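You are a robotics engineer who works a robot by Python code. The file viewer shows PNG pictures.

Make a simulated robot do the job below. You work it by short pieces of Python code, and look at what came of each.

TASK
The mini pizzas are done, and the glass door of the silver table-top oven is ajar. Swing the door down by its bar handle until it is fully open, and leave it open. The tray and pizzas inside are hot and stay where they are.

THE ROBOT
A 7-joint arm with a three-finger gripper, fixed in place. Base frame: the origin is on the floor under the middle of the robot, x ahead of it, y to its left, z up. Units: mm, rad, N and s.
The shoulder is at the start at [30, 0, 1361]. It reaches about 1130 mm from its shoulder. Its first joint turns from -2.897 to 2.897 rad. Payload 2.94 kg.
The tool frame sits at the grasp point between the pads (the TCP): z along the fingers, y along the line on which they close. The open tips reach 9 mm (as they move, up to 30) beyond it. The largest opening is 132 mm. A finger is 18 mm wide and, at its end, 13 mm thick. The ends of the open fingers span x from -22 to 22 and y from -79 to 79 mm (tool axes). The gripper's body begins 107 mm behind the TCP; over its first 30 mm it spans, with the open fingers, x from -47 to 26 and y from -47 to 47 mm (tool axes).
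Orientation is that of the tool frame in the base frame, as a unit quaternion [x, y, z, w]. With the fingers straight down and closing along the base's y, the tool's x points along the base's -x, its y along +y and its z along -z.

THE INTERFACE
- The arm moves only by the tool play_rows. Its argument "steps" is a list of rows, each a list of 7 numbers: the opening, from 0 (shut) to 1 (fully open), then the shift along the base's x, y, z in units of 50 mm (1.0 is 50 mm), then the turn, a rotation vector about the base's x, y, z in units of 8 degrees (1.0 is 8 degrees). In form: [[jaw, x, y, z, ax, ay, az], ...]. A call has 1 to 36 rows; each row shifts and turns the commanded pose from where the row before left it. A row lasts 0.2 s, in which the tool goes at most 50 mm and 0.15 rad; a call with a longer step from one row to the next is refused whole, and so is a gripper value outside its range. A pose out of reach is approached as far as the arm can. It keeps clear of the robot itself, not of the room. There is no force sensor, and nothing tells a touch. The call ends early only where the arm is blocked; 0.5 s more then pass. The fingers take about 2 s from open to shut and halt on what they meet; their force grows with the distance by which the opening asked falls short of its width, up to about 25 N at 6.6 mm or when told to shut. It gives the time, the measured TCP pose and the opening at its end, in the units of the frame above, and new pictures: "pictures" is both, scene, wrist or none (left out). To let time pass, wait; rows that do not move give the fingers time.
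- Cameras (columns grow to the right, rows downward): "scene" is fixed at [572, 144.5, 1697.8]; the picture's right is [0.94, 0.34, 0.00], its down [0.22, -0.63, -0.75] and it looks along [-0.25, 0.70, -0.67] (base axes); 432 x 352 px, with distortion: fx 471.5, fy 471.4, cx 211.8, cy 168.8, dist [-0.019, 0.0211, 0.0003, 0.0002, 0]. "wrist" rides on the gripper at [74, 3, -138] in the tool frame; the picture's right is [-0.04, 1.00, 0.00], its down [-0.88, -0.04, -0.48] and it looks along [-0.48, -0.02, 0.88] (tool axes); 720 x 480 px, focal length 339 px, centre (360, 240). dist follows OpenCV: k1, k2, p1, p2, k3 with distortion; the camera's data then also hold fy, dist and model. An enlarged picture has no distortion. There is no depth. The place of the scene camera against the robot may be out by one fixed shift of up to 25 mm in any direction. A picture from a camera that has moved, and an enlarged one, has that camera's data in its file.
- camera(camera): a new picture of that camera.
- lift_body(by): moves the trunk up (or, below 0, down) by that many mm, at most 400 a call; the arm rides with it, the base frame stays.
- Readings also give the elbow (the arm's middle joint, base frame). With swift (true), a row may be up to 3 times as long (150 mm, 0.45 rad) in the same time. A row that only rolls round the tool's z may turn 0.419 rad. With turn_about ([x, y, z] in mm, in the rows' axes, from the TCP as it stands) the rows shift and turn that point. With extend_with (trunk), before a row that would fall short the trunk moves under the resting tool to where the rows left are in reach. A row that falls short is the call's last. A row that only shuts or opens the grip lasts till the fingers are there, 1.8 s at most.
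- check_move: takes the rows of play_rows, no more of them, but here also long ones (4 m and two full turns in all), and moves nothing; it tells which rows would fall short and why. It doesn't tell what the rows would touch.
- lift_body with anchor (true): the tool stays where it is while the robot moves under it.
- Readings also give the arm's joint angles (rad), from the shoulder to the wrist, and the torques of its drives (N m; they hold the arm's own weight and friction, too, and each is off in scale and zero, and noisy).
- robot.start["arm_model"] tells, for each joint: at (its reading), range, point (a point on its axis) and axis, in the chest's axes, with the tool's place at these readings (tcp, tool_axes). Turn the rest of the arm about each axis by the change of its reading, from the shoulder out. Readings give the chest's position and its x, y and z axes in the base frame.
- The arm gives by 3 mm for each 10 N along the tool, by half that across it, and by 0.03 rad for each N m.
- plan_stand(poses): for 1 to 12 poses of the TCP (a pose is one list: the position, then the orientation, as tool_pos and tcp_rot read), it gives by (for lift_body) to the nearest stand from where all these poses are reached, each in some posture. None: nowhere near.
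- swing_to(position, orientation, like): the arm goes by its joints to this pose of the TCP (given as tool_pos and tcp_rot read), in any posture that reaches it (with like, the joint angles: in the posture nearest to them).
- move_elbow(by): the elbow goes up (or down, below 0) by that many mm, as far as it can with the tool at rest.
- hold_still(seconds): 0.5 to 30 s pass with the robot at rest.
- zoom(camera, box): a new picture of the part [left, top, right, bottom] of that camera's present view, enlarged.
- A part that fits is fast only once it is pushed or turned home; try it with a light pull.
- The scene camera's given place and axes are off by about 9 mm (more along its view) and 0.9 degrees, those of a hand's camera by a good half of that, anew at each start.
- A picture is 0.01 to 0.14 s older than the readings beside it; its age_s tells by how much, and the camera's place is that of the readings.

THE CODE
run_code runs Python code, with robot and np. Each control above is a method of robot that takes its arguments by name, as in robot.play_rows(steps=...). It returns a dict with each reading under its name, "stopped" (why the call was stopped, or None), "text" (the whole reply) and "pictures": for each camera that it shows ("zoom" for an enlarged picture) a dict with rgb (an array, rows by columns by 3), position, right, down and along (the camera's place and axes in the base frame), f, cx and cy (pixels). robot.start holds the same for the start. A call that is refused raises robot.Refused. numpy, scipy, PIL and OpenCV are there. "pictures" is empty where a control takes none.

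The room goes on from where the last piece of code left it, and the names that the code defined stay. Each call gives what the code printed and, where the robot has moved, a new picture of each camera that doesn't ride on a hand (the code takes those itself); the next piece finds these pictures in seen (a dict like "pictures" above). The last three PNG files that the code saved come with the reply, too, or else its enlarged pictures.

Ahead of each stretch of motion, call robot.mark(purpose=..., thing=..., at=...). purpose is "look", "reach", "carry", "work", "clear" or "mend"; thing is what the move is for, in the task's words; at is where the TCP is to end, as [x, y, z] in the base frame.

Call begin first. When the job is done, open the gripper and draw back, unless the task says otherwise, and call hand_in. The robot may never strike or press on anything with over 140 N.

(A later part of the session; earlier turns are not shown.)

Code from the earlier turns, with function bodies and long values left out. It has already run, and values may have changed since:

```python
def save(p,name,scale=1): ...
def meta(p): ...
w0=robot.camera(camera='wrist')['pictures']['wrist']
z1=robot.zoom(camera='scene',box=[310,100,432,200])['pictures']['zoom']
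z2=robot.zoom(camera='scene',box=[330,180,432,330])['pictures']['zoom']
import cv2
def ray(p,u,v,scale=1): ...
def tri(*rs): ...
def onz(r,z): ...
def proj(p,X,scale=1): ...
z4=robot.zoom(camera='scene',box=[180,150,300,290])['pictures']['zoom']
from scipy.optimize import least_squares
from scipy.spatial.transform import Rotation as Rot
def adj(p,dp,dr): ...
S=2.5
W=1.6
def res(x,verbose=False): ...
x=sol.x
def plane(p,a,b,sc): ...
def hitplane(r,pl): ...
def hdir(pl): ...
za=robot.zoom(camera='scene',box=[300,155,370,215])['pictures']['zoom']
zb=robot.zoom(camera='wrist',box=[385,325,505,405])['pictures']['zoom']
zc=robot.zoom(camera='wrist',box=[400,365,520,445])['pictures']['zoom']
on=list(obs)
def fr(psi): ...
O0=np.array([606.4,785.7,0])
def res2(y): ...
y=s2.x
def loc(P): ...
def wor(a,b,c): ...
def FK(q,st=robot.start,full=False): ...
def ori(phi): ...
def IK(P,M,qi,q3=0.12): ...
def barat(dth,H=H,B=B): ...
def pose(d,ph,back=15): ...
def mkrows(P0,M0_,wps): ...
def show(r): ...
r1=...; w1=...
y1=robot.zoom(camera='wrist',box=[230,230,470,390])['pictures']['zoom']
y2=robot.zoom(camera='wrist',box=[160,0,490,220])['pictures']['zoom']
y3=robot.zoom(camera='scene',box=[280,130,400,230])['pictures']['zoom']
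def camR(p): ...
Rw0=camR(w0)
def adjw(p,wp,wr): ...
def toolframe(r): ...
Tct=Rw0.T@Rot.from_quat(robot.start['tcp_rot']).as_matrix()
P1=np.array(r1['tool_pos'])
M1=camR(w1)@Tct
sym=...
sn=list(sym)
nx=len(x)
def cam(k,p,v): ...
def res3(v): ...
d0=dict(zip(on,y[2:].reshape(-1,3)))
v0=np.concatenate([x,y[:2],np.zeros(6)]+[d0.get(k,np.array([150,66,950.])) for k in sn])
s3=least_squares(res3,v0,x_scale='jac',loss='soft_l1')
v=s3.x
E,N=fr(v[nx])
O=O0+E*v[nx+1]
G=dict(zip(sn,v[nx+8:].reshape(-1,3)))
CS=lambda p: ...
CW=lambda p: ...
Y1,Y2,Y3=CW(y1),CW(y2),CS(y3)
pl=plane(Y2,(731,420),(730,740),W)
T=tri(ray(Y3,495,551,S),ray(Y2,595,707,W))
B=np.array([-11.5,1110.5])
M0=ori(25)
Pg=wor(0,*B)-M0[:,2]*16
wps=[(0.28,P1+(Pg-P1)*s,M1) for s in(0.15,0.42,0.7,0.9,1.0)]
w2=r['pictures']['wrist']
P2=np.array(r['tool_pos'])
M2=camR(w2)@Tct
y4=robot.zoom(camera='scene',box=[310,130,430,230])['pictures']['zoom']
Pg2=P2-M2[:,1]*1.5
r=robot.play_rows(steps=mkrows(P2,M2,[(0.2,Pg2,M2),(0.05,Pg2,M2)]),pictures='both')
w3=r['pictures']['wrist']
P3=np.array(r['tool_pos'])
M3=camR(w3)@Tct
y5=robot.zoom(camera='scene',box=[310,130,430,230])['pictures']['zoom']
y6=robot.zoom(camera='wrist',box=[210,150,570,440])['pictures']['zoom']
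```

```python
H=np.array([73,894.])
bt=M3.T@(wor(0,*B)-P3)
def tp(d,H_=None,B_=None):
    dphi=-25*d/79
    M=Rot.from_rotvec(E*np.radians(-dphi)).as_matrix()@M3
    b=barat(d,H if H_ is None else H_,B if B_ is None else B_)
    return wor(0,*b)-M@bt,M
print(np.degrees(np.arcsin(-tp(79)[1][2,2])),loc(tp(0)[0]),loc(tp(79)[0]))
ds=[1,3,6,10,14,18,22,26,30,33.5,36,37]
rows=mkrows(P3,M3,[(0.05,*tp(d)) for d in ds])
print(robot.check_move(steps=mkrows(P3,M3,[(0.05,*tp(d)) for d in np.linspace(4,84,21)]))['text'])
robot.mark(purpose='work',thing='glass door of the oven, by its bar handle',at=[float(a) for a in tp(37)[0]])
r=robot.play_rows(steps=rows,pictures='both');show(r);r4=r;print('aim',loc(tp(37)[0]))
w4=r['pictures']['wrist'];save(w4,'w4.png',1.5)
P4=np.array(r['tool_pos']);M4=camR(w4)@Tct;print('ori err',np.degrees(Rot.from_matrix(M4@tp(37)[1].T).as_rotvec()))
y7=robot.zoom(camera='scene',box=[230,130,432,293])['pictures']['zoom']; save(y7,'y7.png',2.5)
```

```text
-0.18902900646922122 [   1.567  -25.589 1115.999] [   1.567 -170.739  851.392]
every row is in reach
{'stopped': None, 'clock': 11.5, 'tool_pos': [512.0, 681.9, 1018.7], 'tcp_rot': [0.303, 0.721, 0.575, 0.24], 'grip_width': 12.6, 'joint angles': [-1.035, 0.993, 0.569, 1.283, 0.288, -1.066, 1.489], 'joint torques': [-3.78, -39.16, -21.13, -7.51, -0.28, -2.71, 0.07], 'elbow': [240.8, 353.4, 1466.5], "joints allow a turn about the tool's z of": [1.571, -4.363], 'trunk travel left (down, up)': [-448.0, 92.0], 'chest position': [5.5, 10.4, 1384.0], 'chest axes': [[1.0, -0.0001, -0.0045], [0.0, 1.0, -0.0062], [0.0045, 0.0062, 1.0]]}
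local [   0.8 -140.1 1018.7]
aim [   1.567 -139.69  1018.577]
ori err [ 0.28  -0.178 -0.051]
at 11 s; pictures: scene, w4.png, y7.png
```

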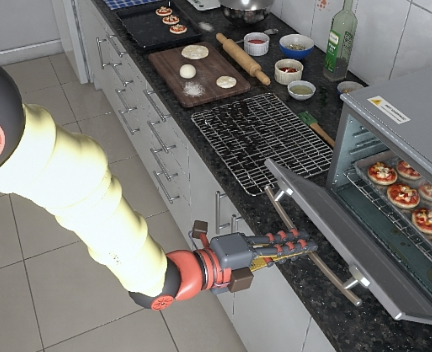

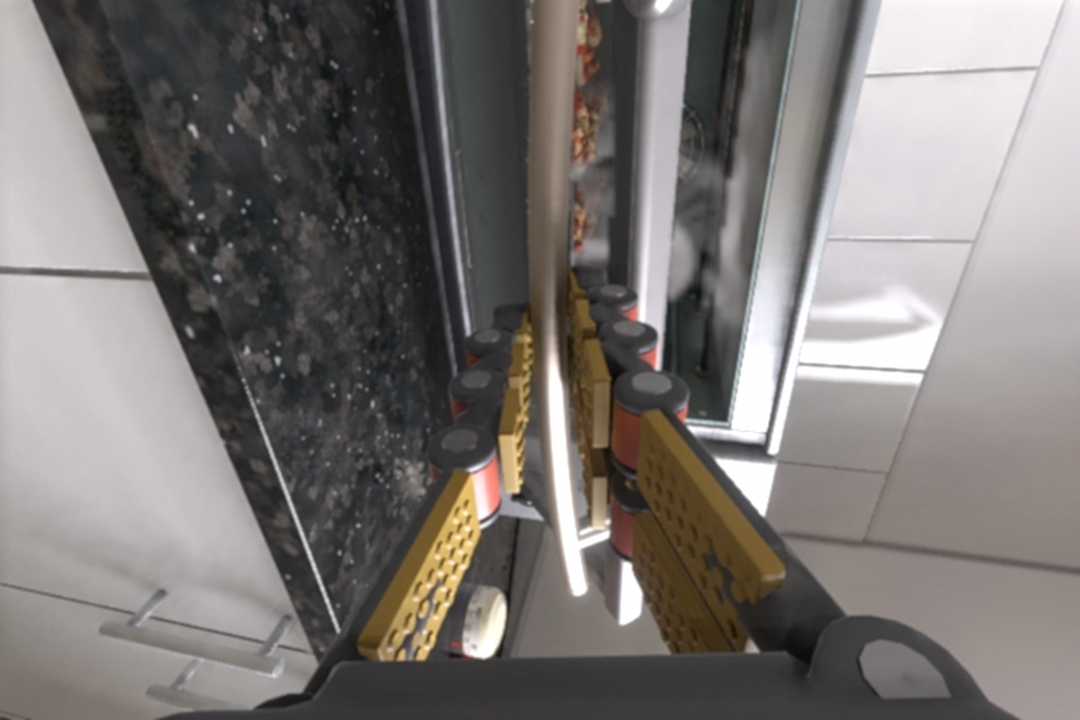

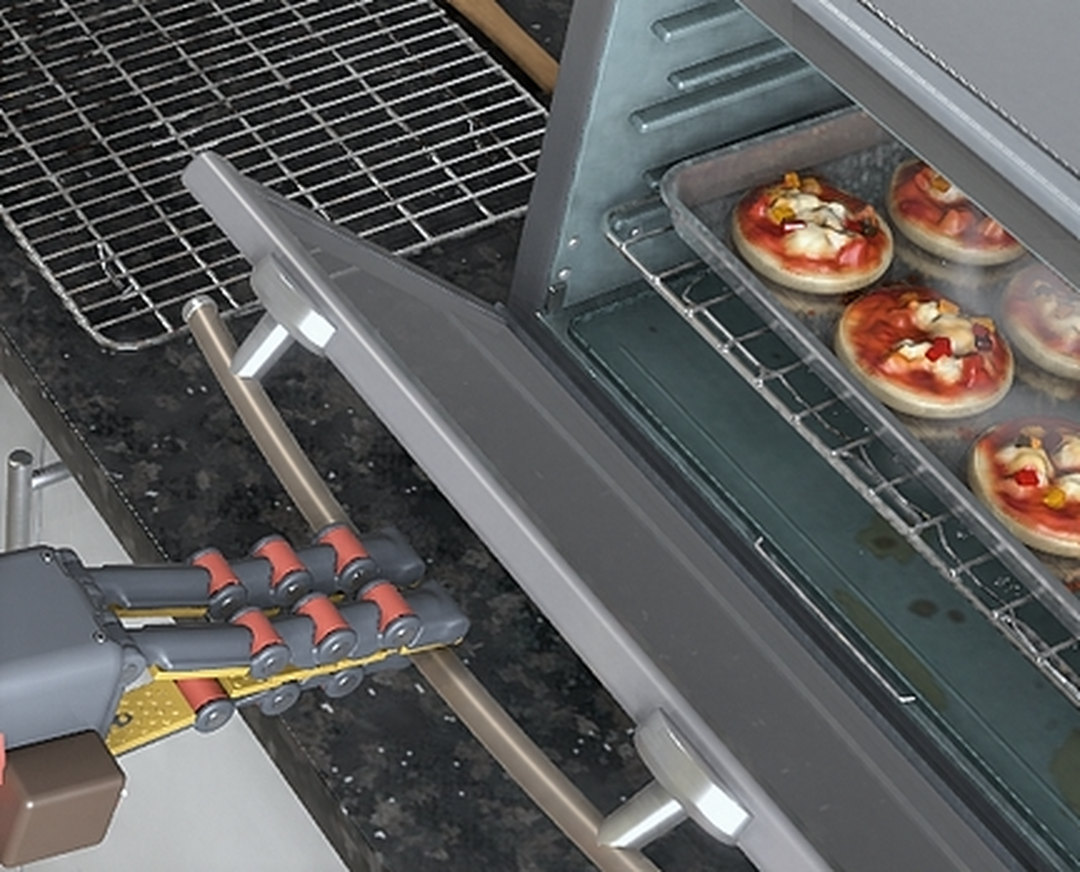

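```python
def one(p,u,v_,sc,e_): return loc(hitplane(ray(p,u,v_,sc),(wor(e_,0,0),E)))[1:]
Y7=CS(y7);Z1,Z2=CS(z1),CS(z2)
a0=np.array([one(Z1,114,313,S,-140.2),one(Z1,90,163,S,-191.5),one(Z1,135,135,S,-191.3),one(Z1,195,398,S,-106),one(Z2,918,266,S,106)])
a1=np.array([one(Y7,200,310,S,-140.2),one(Y7,183,178,S,-191.5),one(Y7,207,153,S,-191.3),one(Y7,238,374,S,-106),one(Y7,602,841,S,106)])
print(a0,a1)
for p,q in zip(a0,a1):
    a=p-H;b=q-H;print('r',np.linalg.norm(a).round(1),np.linalg.norm(b).round(1),'ang',np.degrees(np.arctan2(a[0]*b[1]-a[1]*b[0],a@b)).round(1))
y8=robot.zoom(camera='wrist',box=[210,150,570,440])['pictures']['zoom']; save(y8,'y8.png',1.6)
def barend_tool(p,u,v_,P,M,sc=W):
    X=hitplane(ray(CW(p),u,v_,sc),(wor(140.2,0,0),E));return loc(X).round(1),(M.T@(X-P)).round(1)
print(barend_tool(y6,548,638,P3,M3),barend_tool(w4,578,587,P4,M4,1.5))
```

```text
[[  -3.069 1120.27 ]
 [  26.969 1117.215]
 [  38.489 1121.636]
 [  -6.905 1123.029]
 [  -4.755 1117.722]] [[-116.134 1028.688]
 [ -94.976 1044.446]
 [ -85.36  1053.609]
 [-120.4   1028.779]
 [-118.194 1022.136]]
r 238.7 232.2 ang 36.0
r 227.9 225.5 ang 36.5
r 230.2 224.8 ang 36.2
r 242.6 235.7 ang 35.9
r 236.8 230.2 ang 37.0
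(array([ 140.2,   -1.6, 1110.9]), array([-138.5,    6. ,   24.6])) (array([ 140.2, -113.7, 1023.5]), array([-139.2,   11.3,   25.5]))
at 11 s; pictures: y8.png
```

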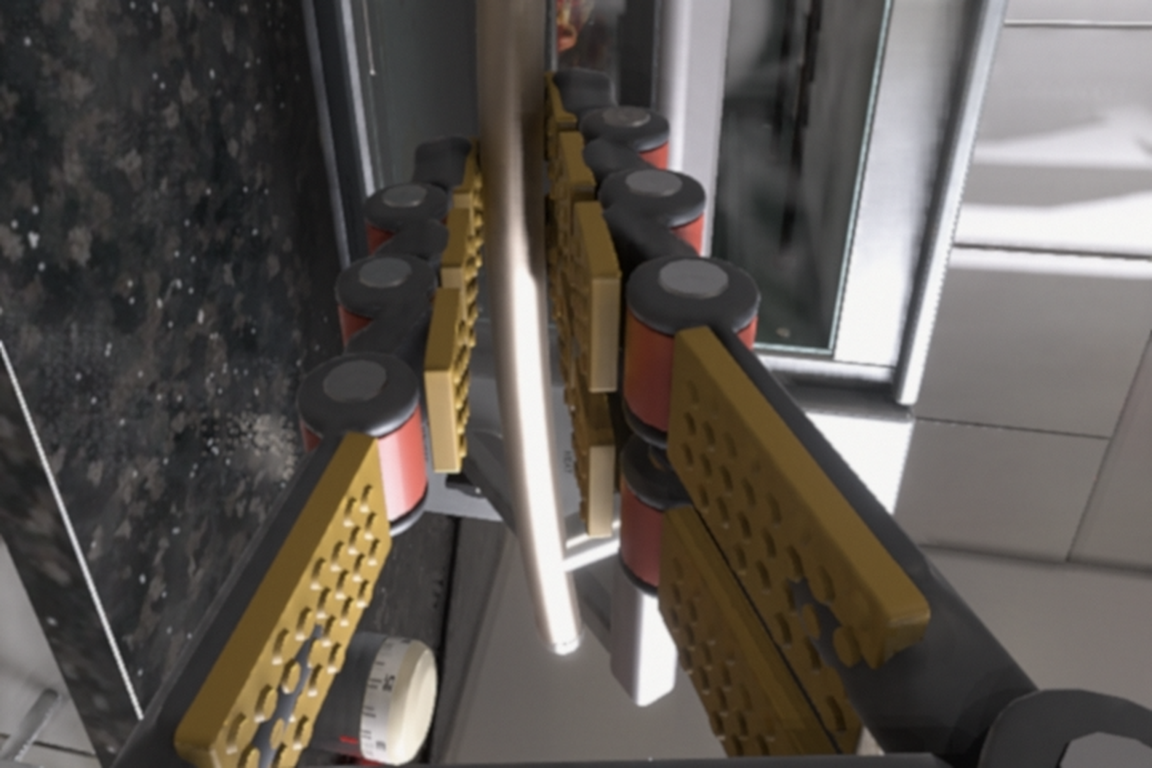

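```python
H2=np.array([79,897.])
bt4=np.array([bt[0],1.0,19.5]);B4=loc(P4+M4@bt4)[1:];print(B4,np.linalg.norm(B4-H2))
def tp2(d):
    f=min(1,d/30)
    M=Rot.from_rotvec(E*np.radians(13.0*d/42.5)).as_matrix()@M4
    b=barat(d,H2,B4);return wor(loc(P4)[0],*b)-M@np.array([0,1.0,19.5-2.5*f]),M
print(loc(tp2(0)[0]),loc(P4),loc(tp2(42.5)[0]),np.degrees(np.arcsin(-tp2(42.5)[1][2,2])))
ds=[1.5,4.5,8.5,12.5,16.5,20.5,24.5,28,31,33.5,35,35.5]
robot.mark(purpose='work',thing='glass door of the oven, by its bar handle',at=[float(a) for a in tp2(35.5)[0]])
r=robot.play_rows(steps=mkrows(P4,M4,[(0.05,*tp2(d)) for d in ds]),pictures='both');show(r);r5=r;print('aim',loc(tp2(35.5)[0]))
w5=r['pictures']['wrist'];save(w5,'w5.png',1.5)
P5=np.array(r['tool_pos']);M5=camR(w5)@Tct;print('ori err',np.degrees(Rot.from_matrix(M5@tp2(35.5)[1].T).as_rotvec()))
y9=robot.zoom(camera='scene',box=[220,180,432,352])['pictures']['zoom']; save(y9,'y9.png',2.5)
```

```text
[-120.893 1015.369] 232.3110327729915
[   0.733 -140.13  1018.707] [   0.846 -140.141 1018.7  ] [   0.746 -165.341  848.16 ] -0.2219844899399573
{'stopped': None, 'clock': 14.2, 'tool_pos': [488.6, 658.6, 876.4], 'tcp_rot': [0.278, 0.666, 0.639, 0.266], 'grip_width': 12.6, 'joint angles': [-1.052, 1.428, 0.565, 0.937, 0.281, -1.33, 1.513], 'joint torques': [0.95, -40.2, -20.96, -9.22, -0.01, -2.58, 0.26], 'elbow': [231.2, 353.2, 1286.1], "joints allow a turn about the tool's z of": [1.396, -4.538], 'trunk travel left (down, up)': [-440.0, 100.0], 'chest position': [4.9, 6.3, 1382.3], 'chest axes': [[1.0, -0.0001, -0.0032], [0.0, 1.0, -0.0054], [0.0032, 0.0054, 1.0]]}
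local [   0.8 -173.2  876.4]
aim [   0.746 -169.496  876.858]
ori err [-0.467  0.181  0.088]
at 14 s; pictures: scene, w5.png, y9.png
```

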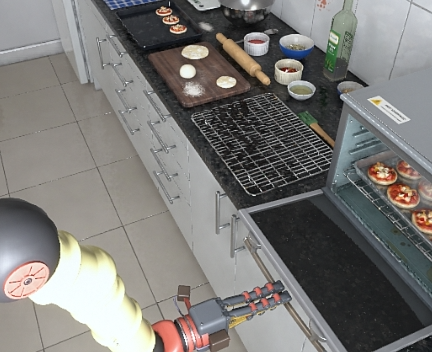

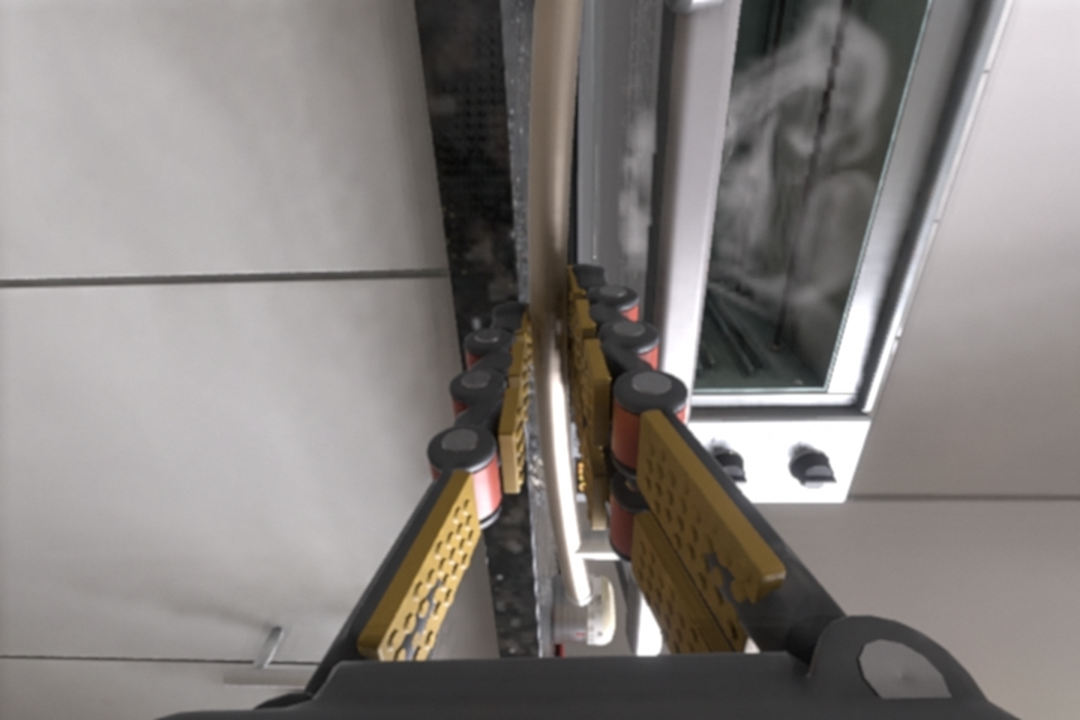

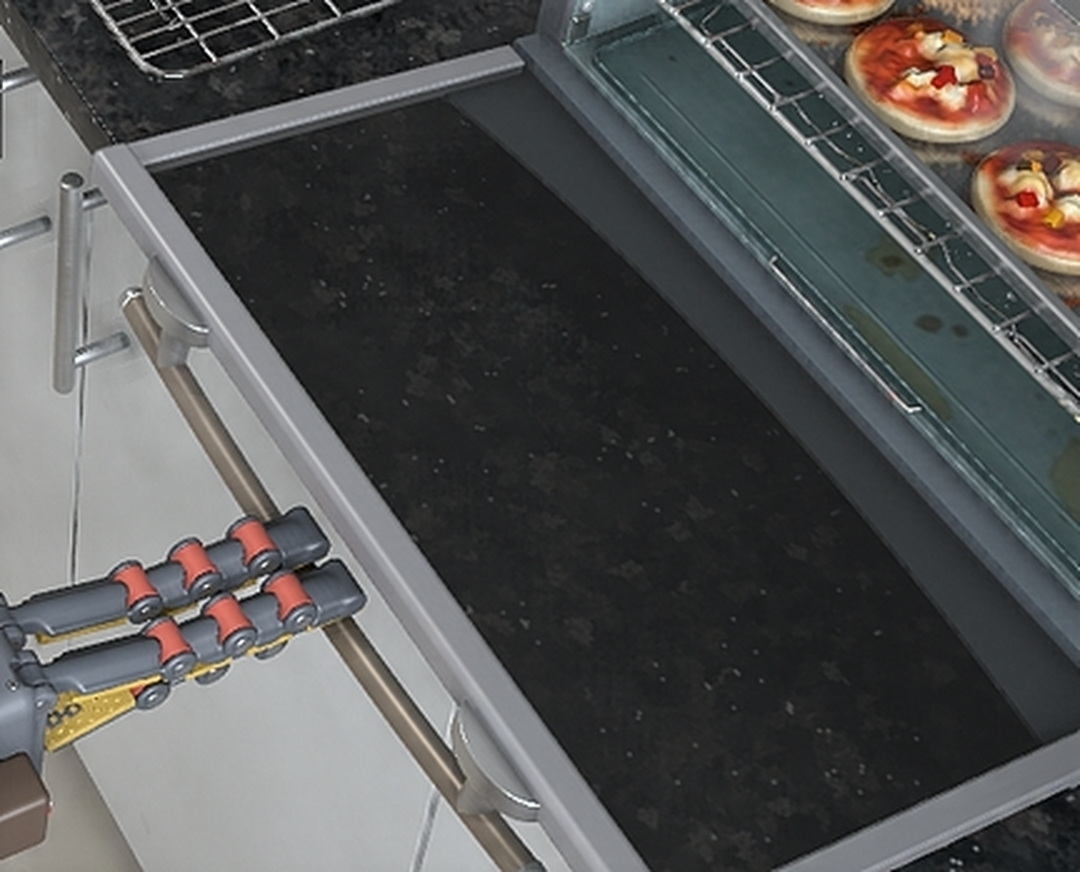

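```python
Y9=CS(y9)
a2=np.array([one(Y9,132,298,S,-140.2),one(Y9,95,183,S,-191.5),one(Y9,98,153,S,-191.3)])
for p,q in zip(a0,a2):
    a=p-H2;b=q-H2;print(q,'r',np.linalg.norm(a).round(1),np.linalg.norm(b).round(1),'ang',11.1+np.degrees(np.arctan2(a[0]*b[1]-a[1]*b[0],a@b)).round(1))
e1,e2=one(Y9,130,144,S,-191),one(Y9,510,46,S,-191);print(e1,e2,'edge angle',np.degrees(np.arctan2(e2[0]-e1[0],e1[1]-e2[1])))
e1,e2=one(CS(z1),100,230,S,-191),one(CS(z1),104,650,S,-191);print('start edge angle',np.degrees(np.arctan2(e2[0]-e1[0],e1[1]-e2[1])))
print(barend_tool(w5,583,597,P5,M5,1.5))
# counter edge: scene plane against wrist rays
pl=plane(CS(z4),(500,292),(915,868),S)
for a in[(503,30),(513,200)]:print('counter edge',loc(hitplane(ray(CW(w5),*a,1.5),pl)))
ya=robot.zoom(camera='wrist',box=[210,150,570,440])['pictures']['zoom']; save(ya,'ya.png',1.6)
yb=robot.zoom(camera='scene',box=[230,170,350,260])['pictures']['zoom']; save(yb,'yb.png',2.5)
```

```text
[-157.822  893.44 ] r 237.9 236.8 ang 81.8
[-149.067  909.739] r 226.3 228.4 ang 84.6
[-148.453  928.749] r 228.3 229.7 ang 82.89999999999999
[-133.066  927.491] [ 67.871 900.229] edge angle 82.27374351433858
start edge angle 10.825461850490258
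(array([ 140.2, -155.2,  886.3]), array([-139.3,   10.9,   18.1]))
counter edge [ -94.204 -106.647  859.617]
counter edge [ -36.652 -106.076  859.336]
at 14 s; pictures: ya.png, yb.png
```

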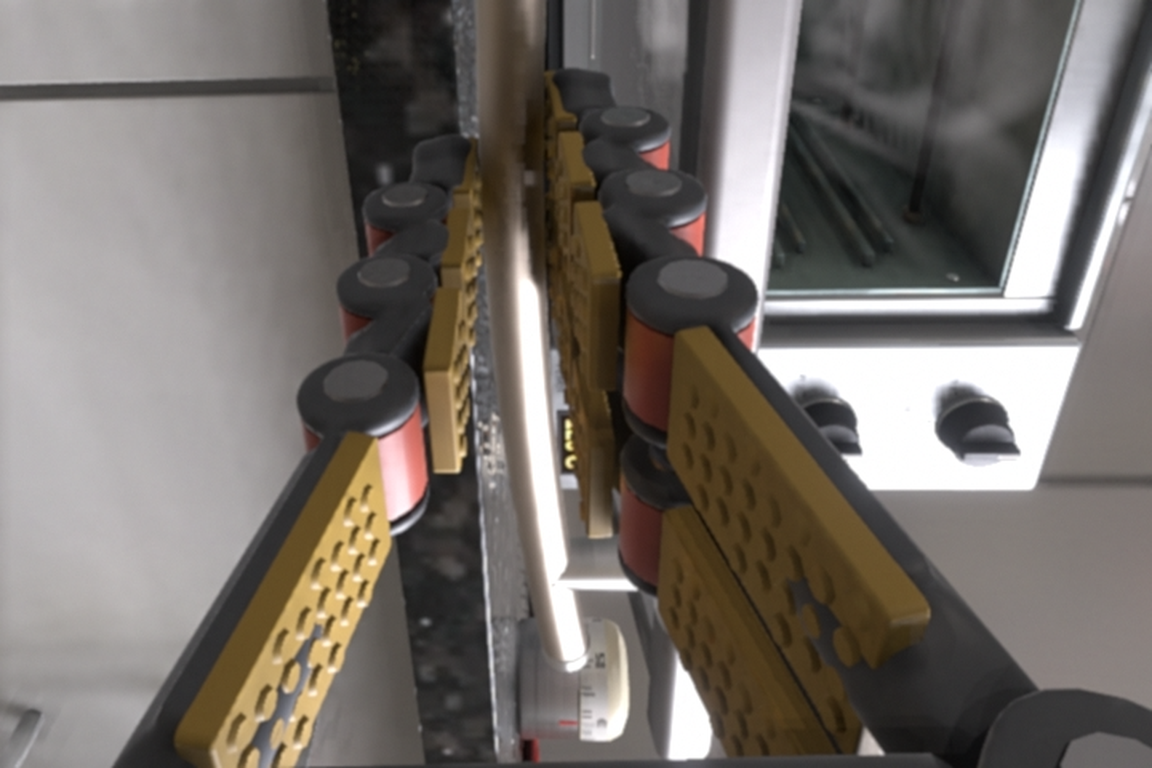

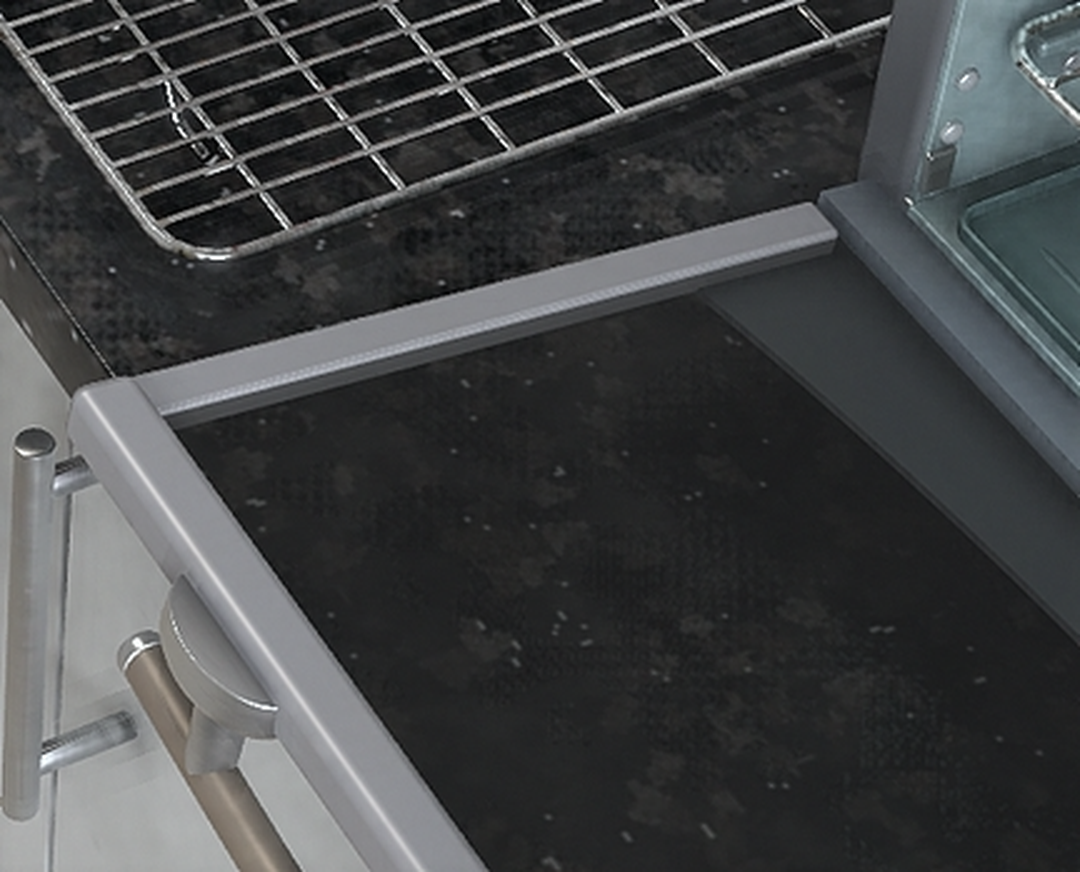

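```python
bt5=np.array([0,0.,17.]);B5=loc(P5+M5@bt5)[1:];e5=loc(P5)[0]
def tp3(d):
    M=Rot.from_rotvec(E*np.radians(0.3*d)).as_matrix()@M5
    return wor(e5,*barat(d,H2,B5))-M@bt5,M
robot.mark(purpose='work',thing='glass door of the oven, by its bar handle',at=[float(a) for a in tp3(7.5)[0]])
cur=0;t0=np.array(r5['joint torques'])
for seg in([1.5,2.8,3.5],[4.8,5.8],[6.7,7.3]):
    r=robot.play_rows(steps=mkrows(*tp3(cur),[(0.05,*tp3(d)) for d in seg]));cur=seg[-1]
    dt=np.array(r['joint torques'])-t0;err=loc(r['tool_pos'])-loc(tp3(cur)[0])
    print(82.5+cur,r['stopped'],loc(r['tool_pos']).round(1),'err',err.round(1),'dtorque',dt.round(2),r['grip_width'])
    if r['stopped'] or dt[5]>1.3 or err[2]>3: break
r6=r
yc=robot.zoom(camera='scene',box=[230,170,350,260])['pictures']['zoom']; save(yc,'yc.png',2.5)
w6=robot.camera(camera='wrist')['pictures']['wrist'];save(w6,'w6.png',1.5)
```

```text
86.0 None [   1.5 -171.2  860.6] err [ 0.8  0.3 -1.2] dtorque [-2.15 -2.3  -1.34 -1.11 -0.2  -0.16 -0.03] 12.6
88.3 None [   0.4 -169.9  851.9] err [-0.4 -0.1 -0.3] dtorque [-0.83 -1.59 -0.93 -0.58 -0.19  0.48 -0.13] 12.6
89.8 None [   0.4 -169.8  851.5] err [-0.4 -1.2  5.5] dtorque [-2.34  2.88  2.31  0.7  -0.06  3.51 -0.11] 12.6
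at 16 s; pictures: scene, yc.png, w6.png
```

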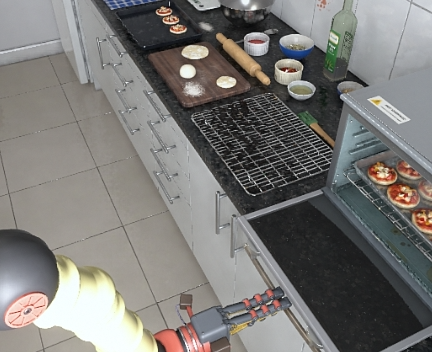

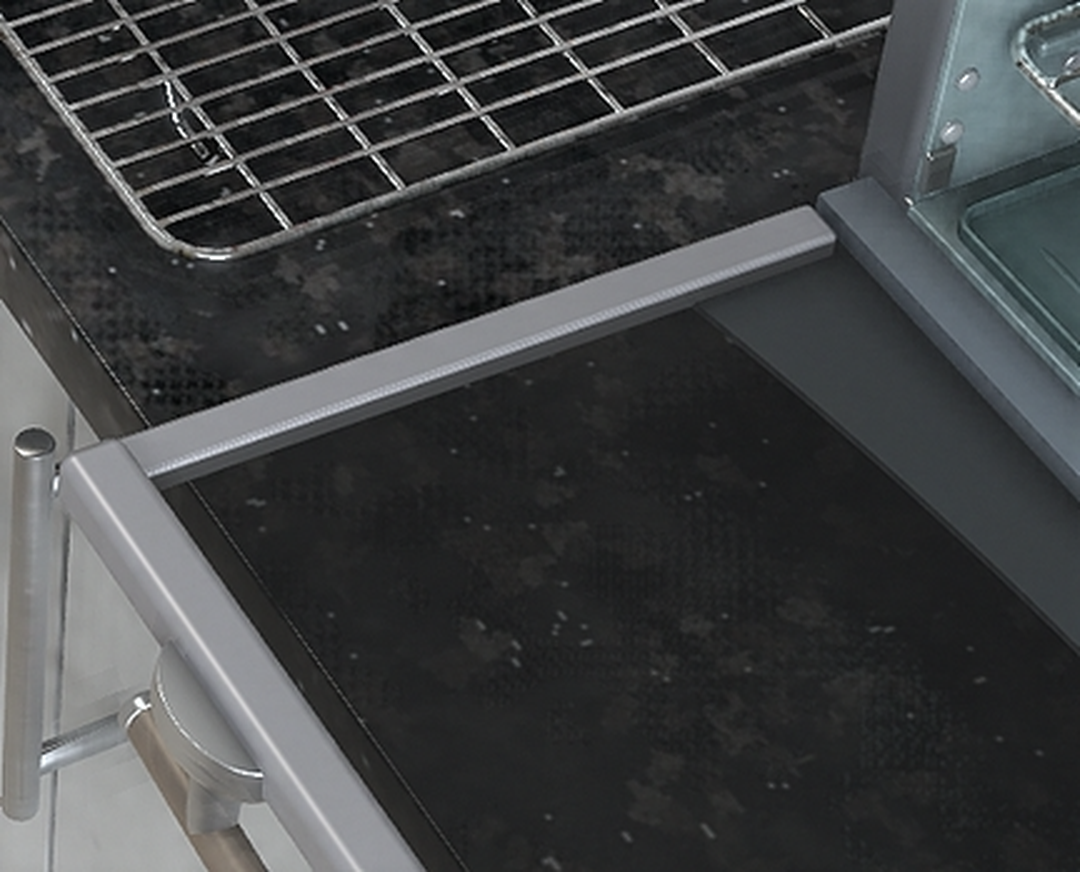

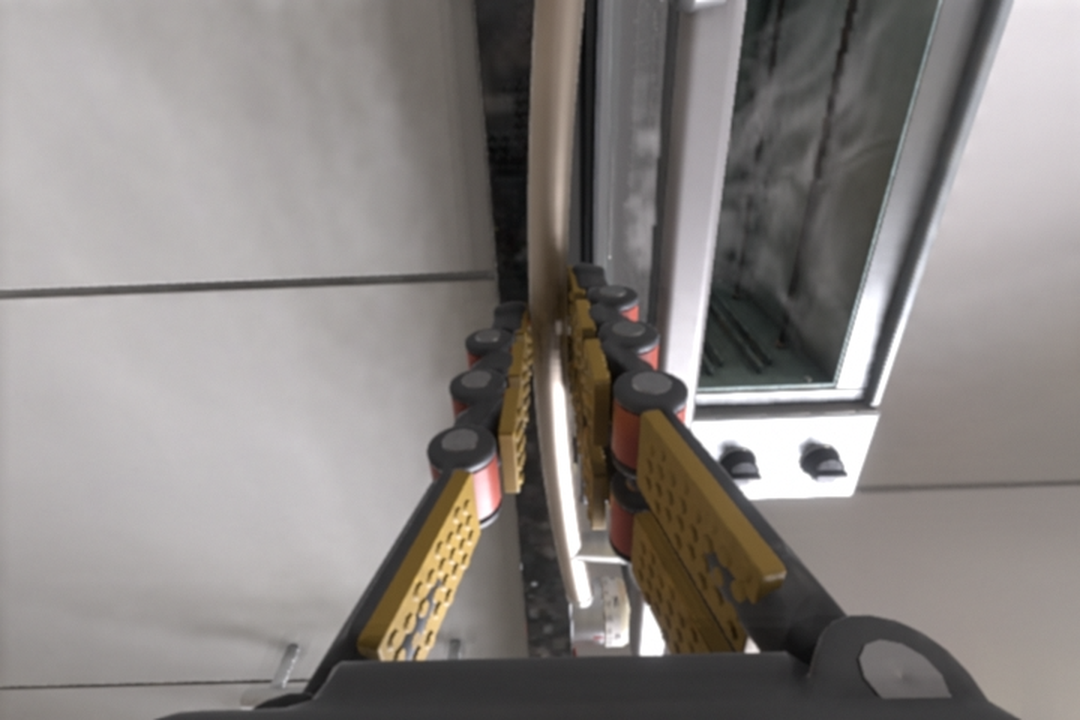

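```python
YC=CS(yc);YB=CS(yb)
for nm,p,a,b in[('before',YB,(135,377),(808,202)),('now',YC,(122,438),(808,206))]:
    e1,e2=one(p,*a,S,-191),one(p,*b,S,-191);print(nm,e1,e2,np.degrees(np.arctan2(e2[0]-e1[0],e1[1]-e2[1])))
Pa,Ma=tp3(cur);Pb=Pa+np.array([0,0,3.5])
robot.mark(purpose='clear',thing='bar handle of the oven door',at=[float(a) for a in Pb])
r=robot.play_rows(steps=mkrows(Pa,Ma,[(0.12,Pb,Ma),(0.23,Pb,Ma)]),pictures='both');show(r);r7=r
save(r['pictures']['wrist'],'w7.png',1.5)
yd=robot.zoom(camera='scene',box=[230,170,350,260])['pictures']['zoom']; save(yd,'yd.png',2.5)
```

```text
before [-133.829  927.955] [ 66.278 901.393] 82.43891453489826
now [-136.419  907.259] [ 66.567 899.797] 87.89467868368004
{'stopped': None, 'clock': 17.7, 'tool_pos': [493.5, 664.2, 850.6], 'tcp_rot': [0.271, 0.655, 0.651, 0.272], 'grip_width': 30.4, 'joint angles': [-1.049, 1.546, 0.52, 0.826, 0.276, -1.333, 1.501], 'joint torques': [-0.41, -38.79, -17.6, -7.45, 0.09, -2.71, 0.29], 'elbow': [231.7, 345.9, 1245.4], "joints allow a turn about the tool's z of": [1.396, -4.363], 'trunk travel left (down, up)': [-448.0, 92.0], 'chest position': [5.0, 8.8, 1382.2], 'chest axes': [[1.0, 0.0, -0.0036], [0.0, 1.0, -0.0061], [0.0036, 0.0061, 1.0]]}
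local [   0.3 -165.7  850.6]
at 18 s; pictures: scene, w7.png, yd.png
```

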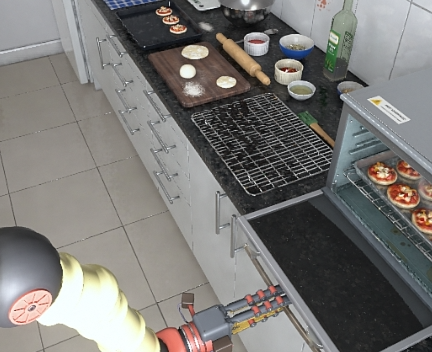

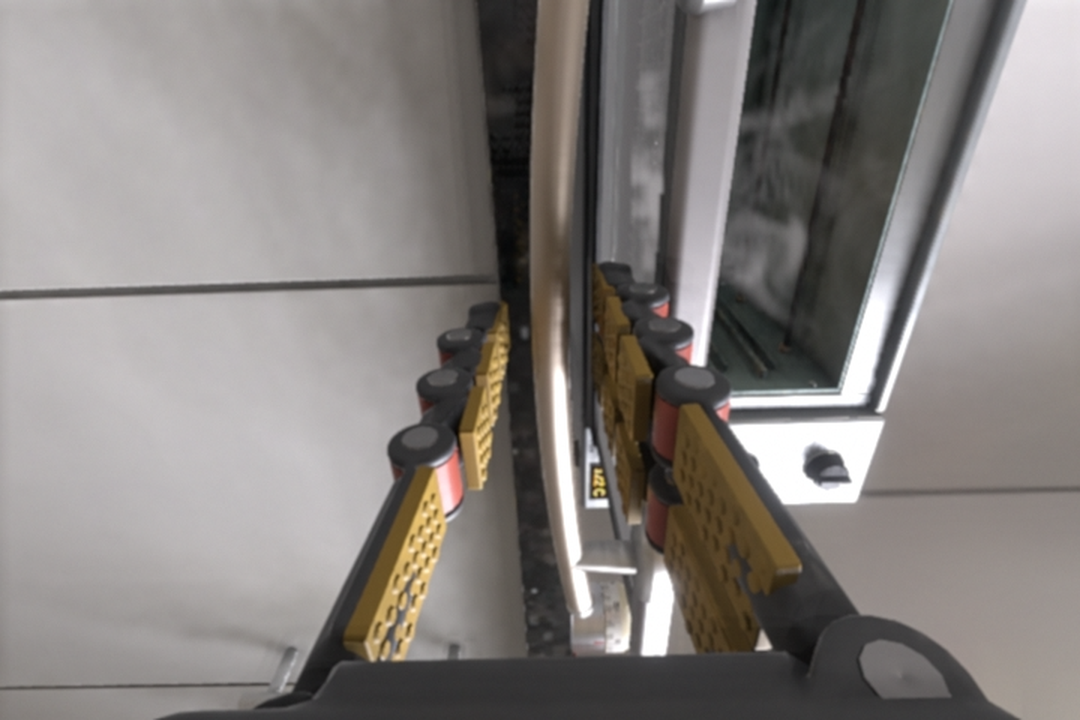

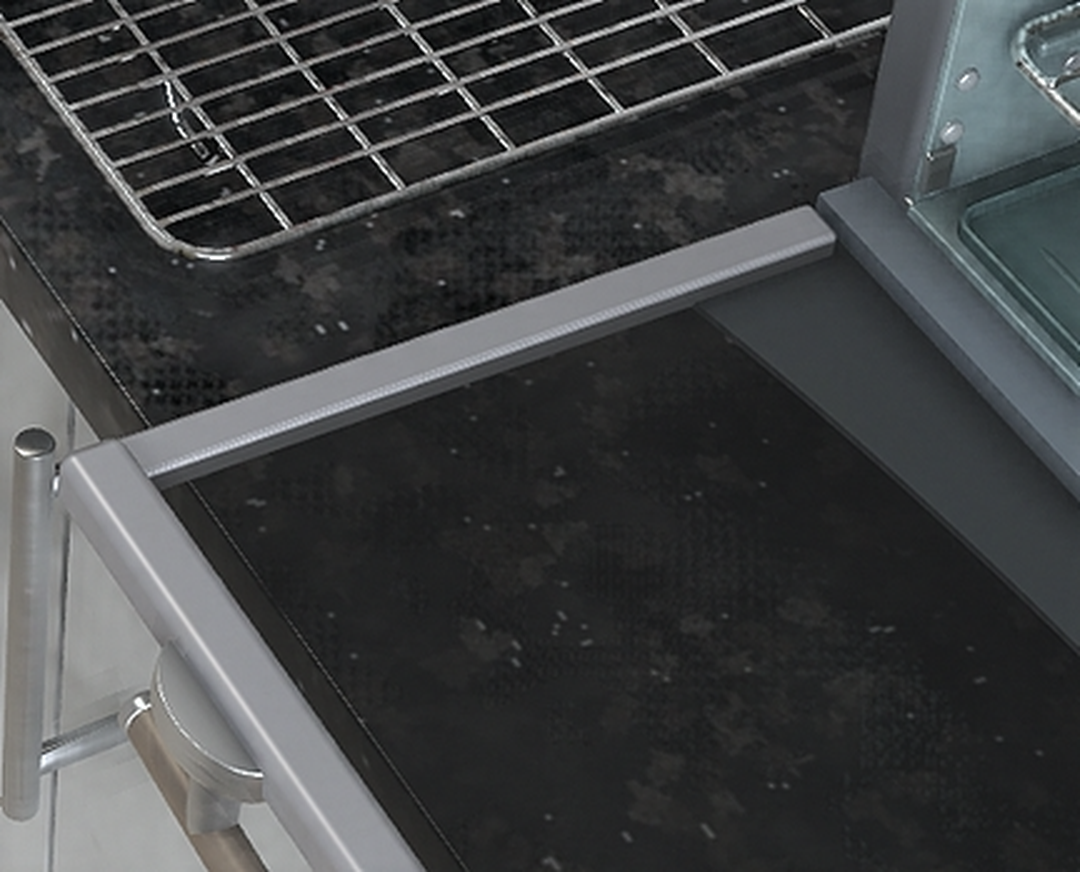

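```python
P7=np.array(r7['tool_pos'])
path=[(0.23,8,0),(0.23,26,0),(0.23,50,0),(0.35,74,2),(0.5,96,7),(0.65,115,14),(0.8,131,22),(0.92,143,30),(1,151,36),(1,155,40)]
wps=[(j,P7-N*b+np.array([0,0,u]),Ma) for j,b,u in path]
rows=mkrows(P7,Ma,wps);ck=robot.check_move(steps=rows)['text'];print(ck)
if ck=='every row is in reach':
    robot.mark(purpose='clear',thing='bar handle of the oven door',at=[float(a) for a in wps[-1][1]])
    r=robot.play_rows(steps=rows,pictures='both');show(r);r8=r
    save(r['pictures']['wrist'],'w8.png',1.5)
    ye=robot.zoom(camera='scene',box=[230,170,350,260])['pictures']['zoom']
    print('picture change at the door',np.abs(cv2.blur(ye['rgb'].astype(float),(3,3))-cv2.blur(yd['rgb'].astype(float),(3,3))).mean()); save(ye,'ye.png',2.5)
    yf=robot.zoom(camera='scene',box=[150,70,432,352])['pictures']['zoom']; save(yf,'yf.png',2.5)
```

```text
every row is in reach
{'stopped': None, 'clock': 20.0, 'tool_pos': [385.7, 553.9, 890.5], 'tcp_rot': [0.273, 0.656, 0.649, 0.271], 'grip_width': 132.1, 'joint angles': [-1.147, 1.258, 0.801, 1.173, 0.367, -1.651, 1.604], 'joint torques': [-0.18, -31.98, -13.24, -3.17, 0.28, -2.63, 0.22], 'elbow': [190.2, 354.2, 1311.8], "joints allow a turn about the tool's z of": [1.396, -4.538], 'trunk travel left (down, up)': [-440.0, 100.0], 'chest position': [3.9, 7.4, 1382.8], 'chest axes': [[1.0, 0.0, -0.0025], [0.0, 1.0, -0.0053], [0.0025, 0.0053, 1.0]]}
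local [   2.2 -320.   890.5]
picture change at the door 1.100754998604675
at 20 s; pictures: scene, w8.png, ye.png, yf.png
```

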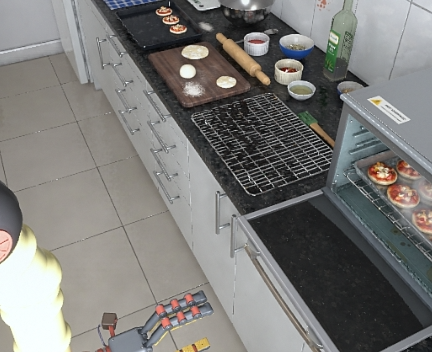

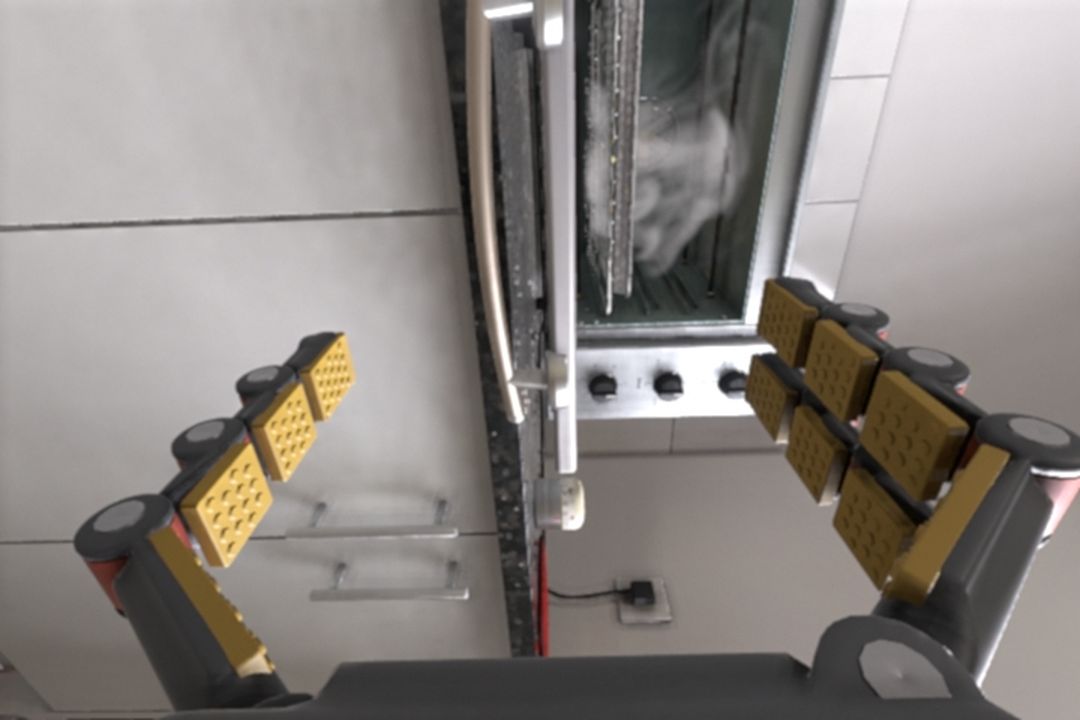

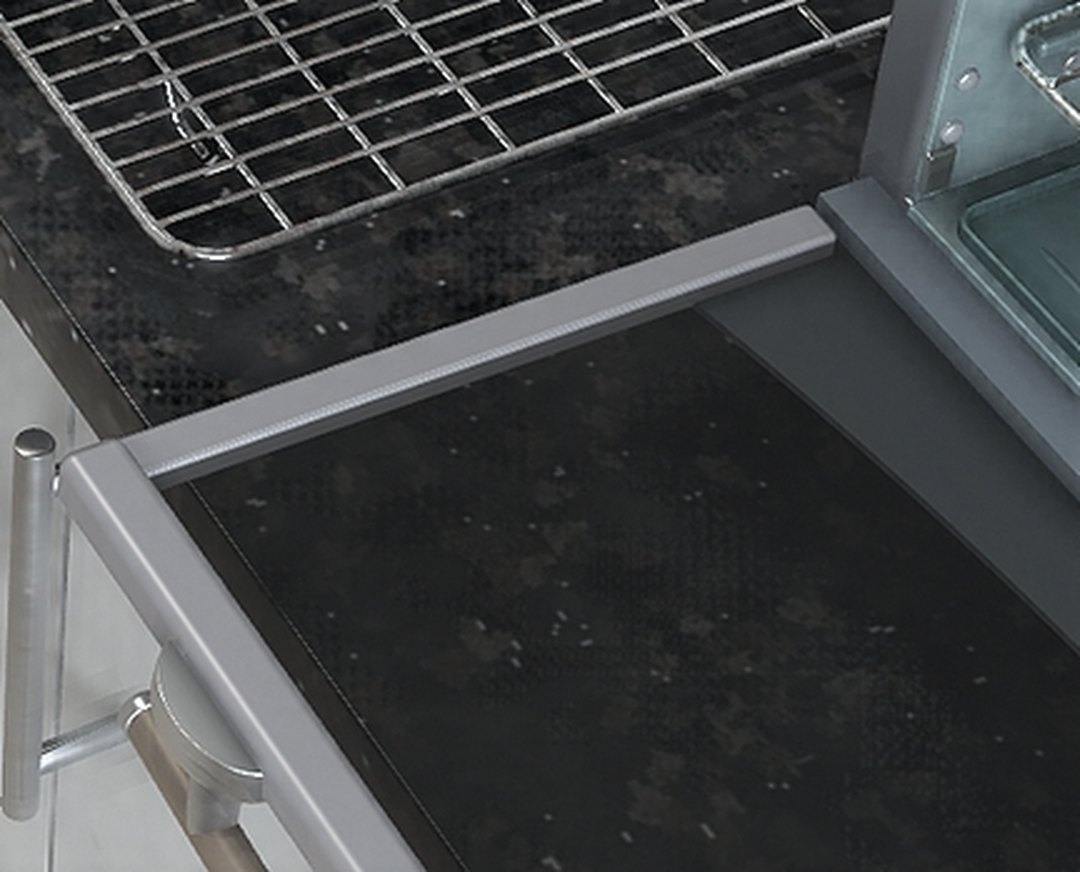

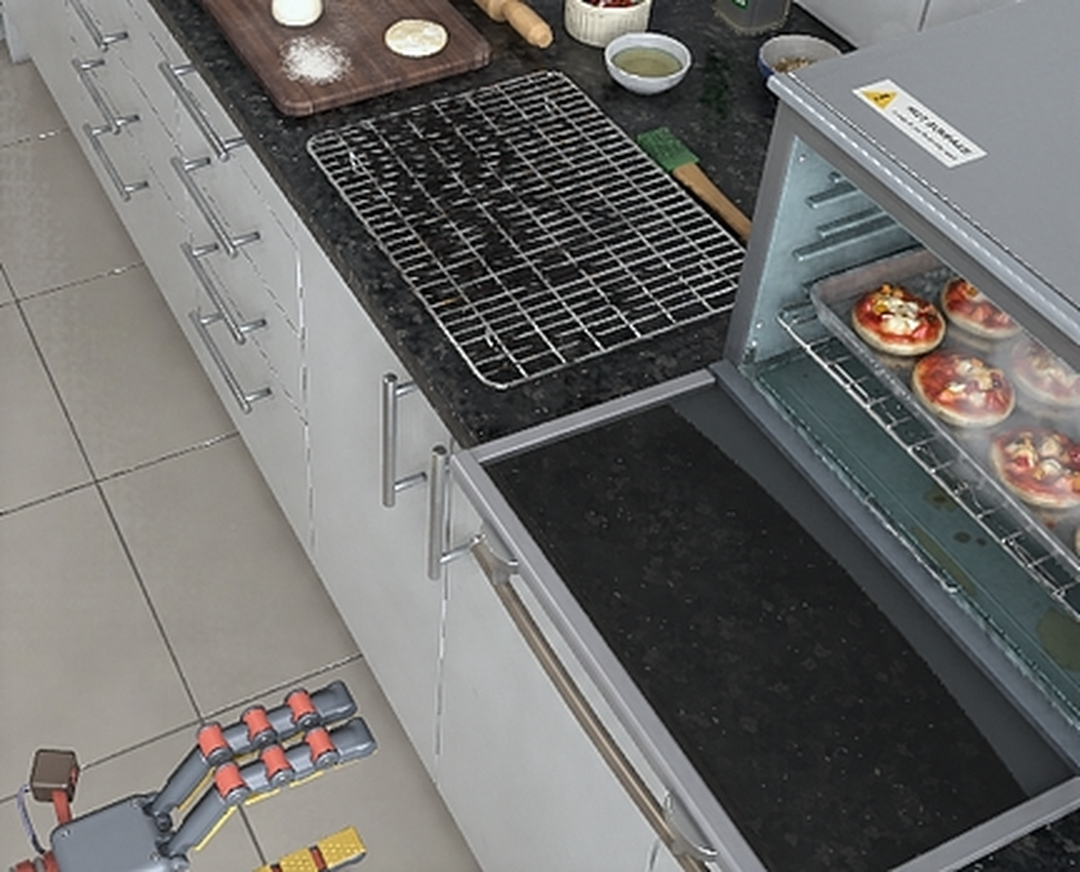

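Request:
hand_in()

```text
Handed in.
```

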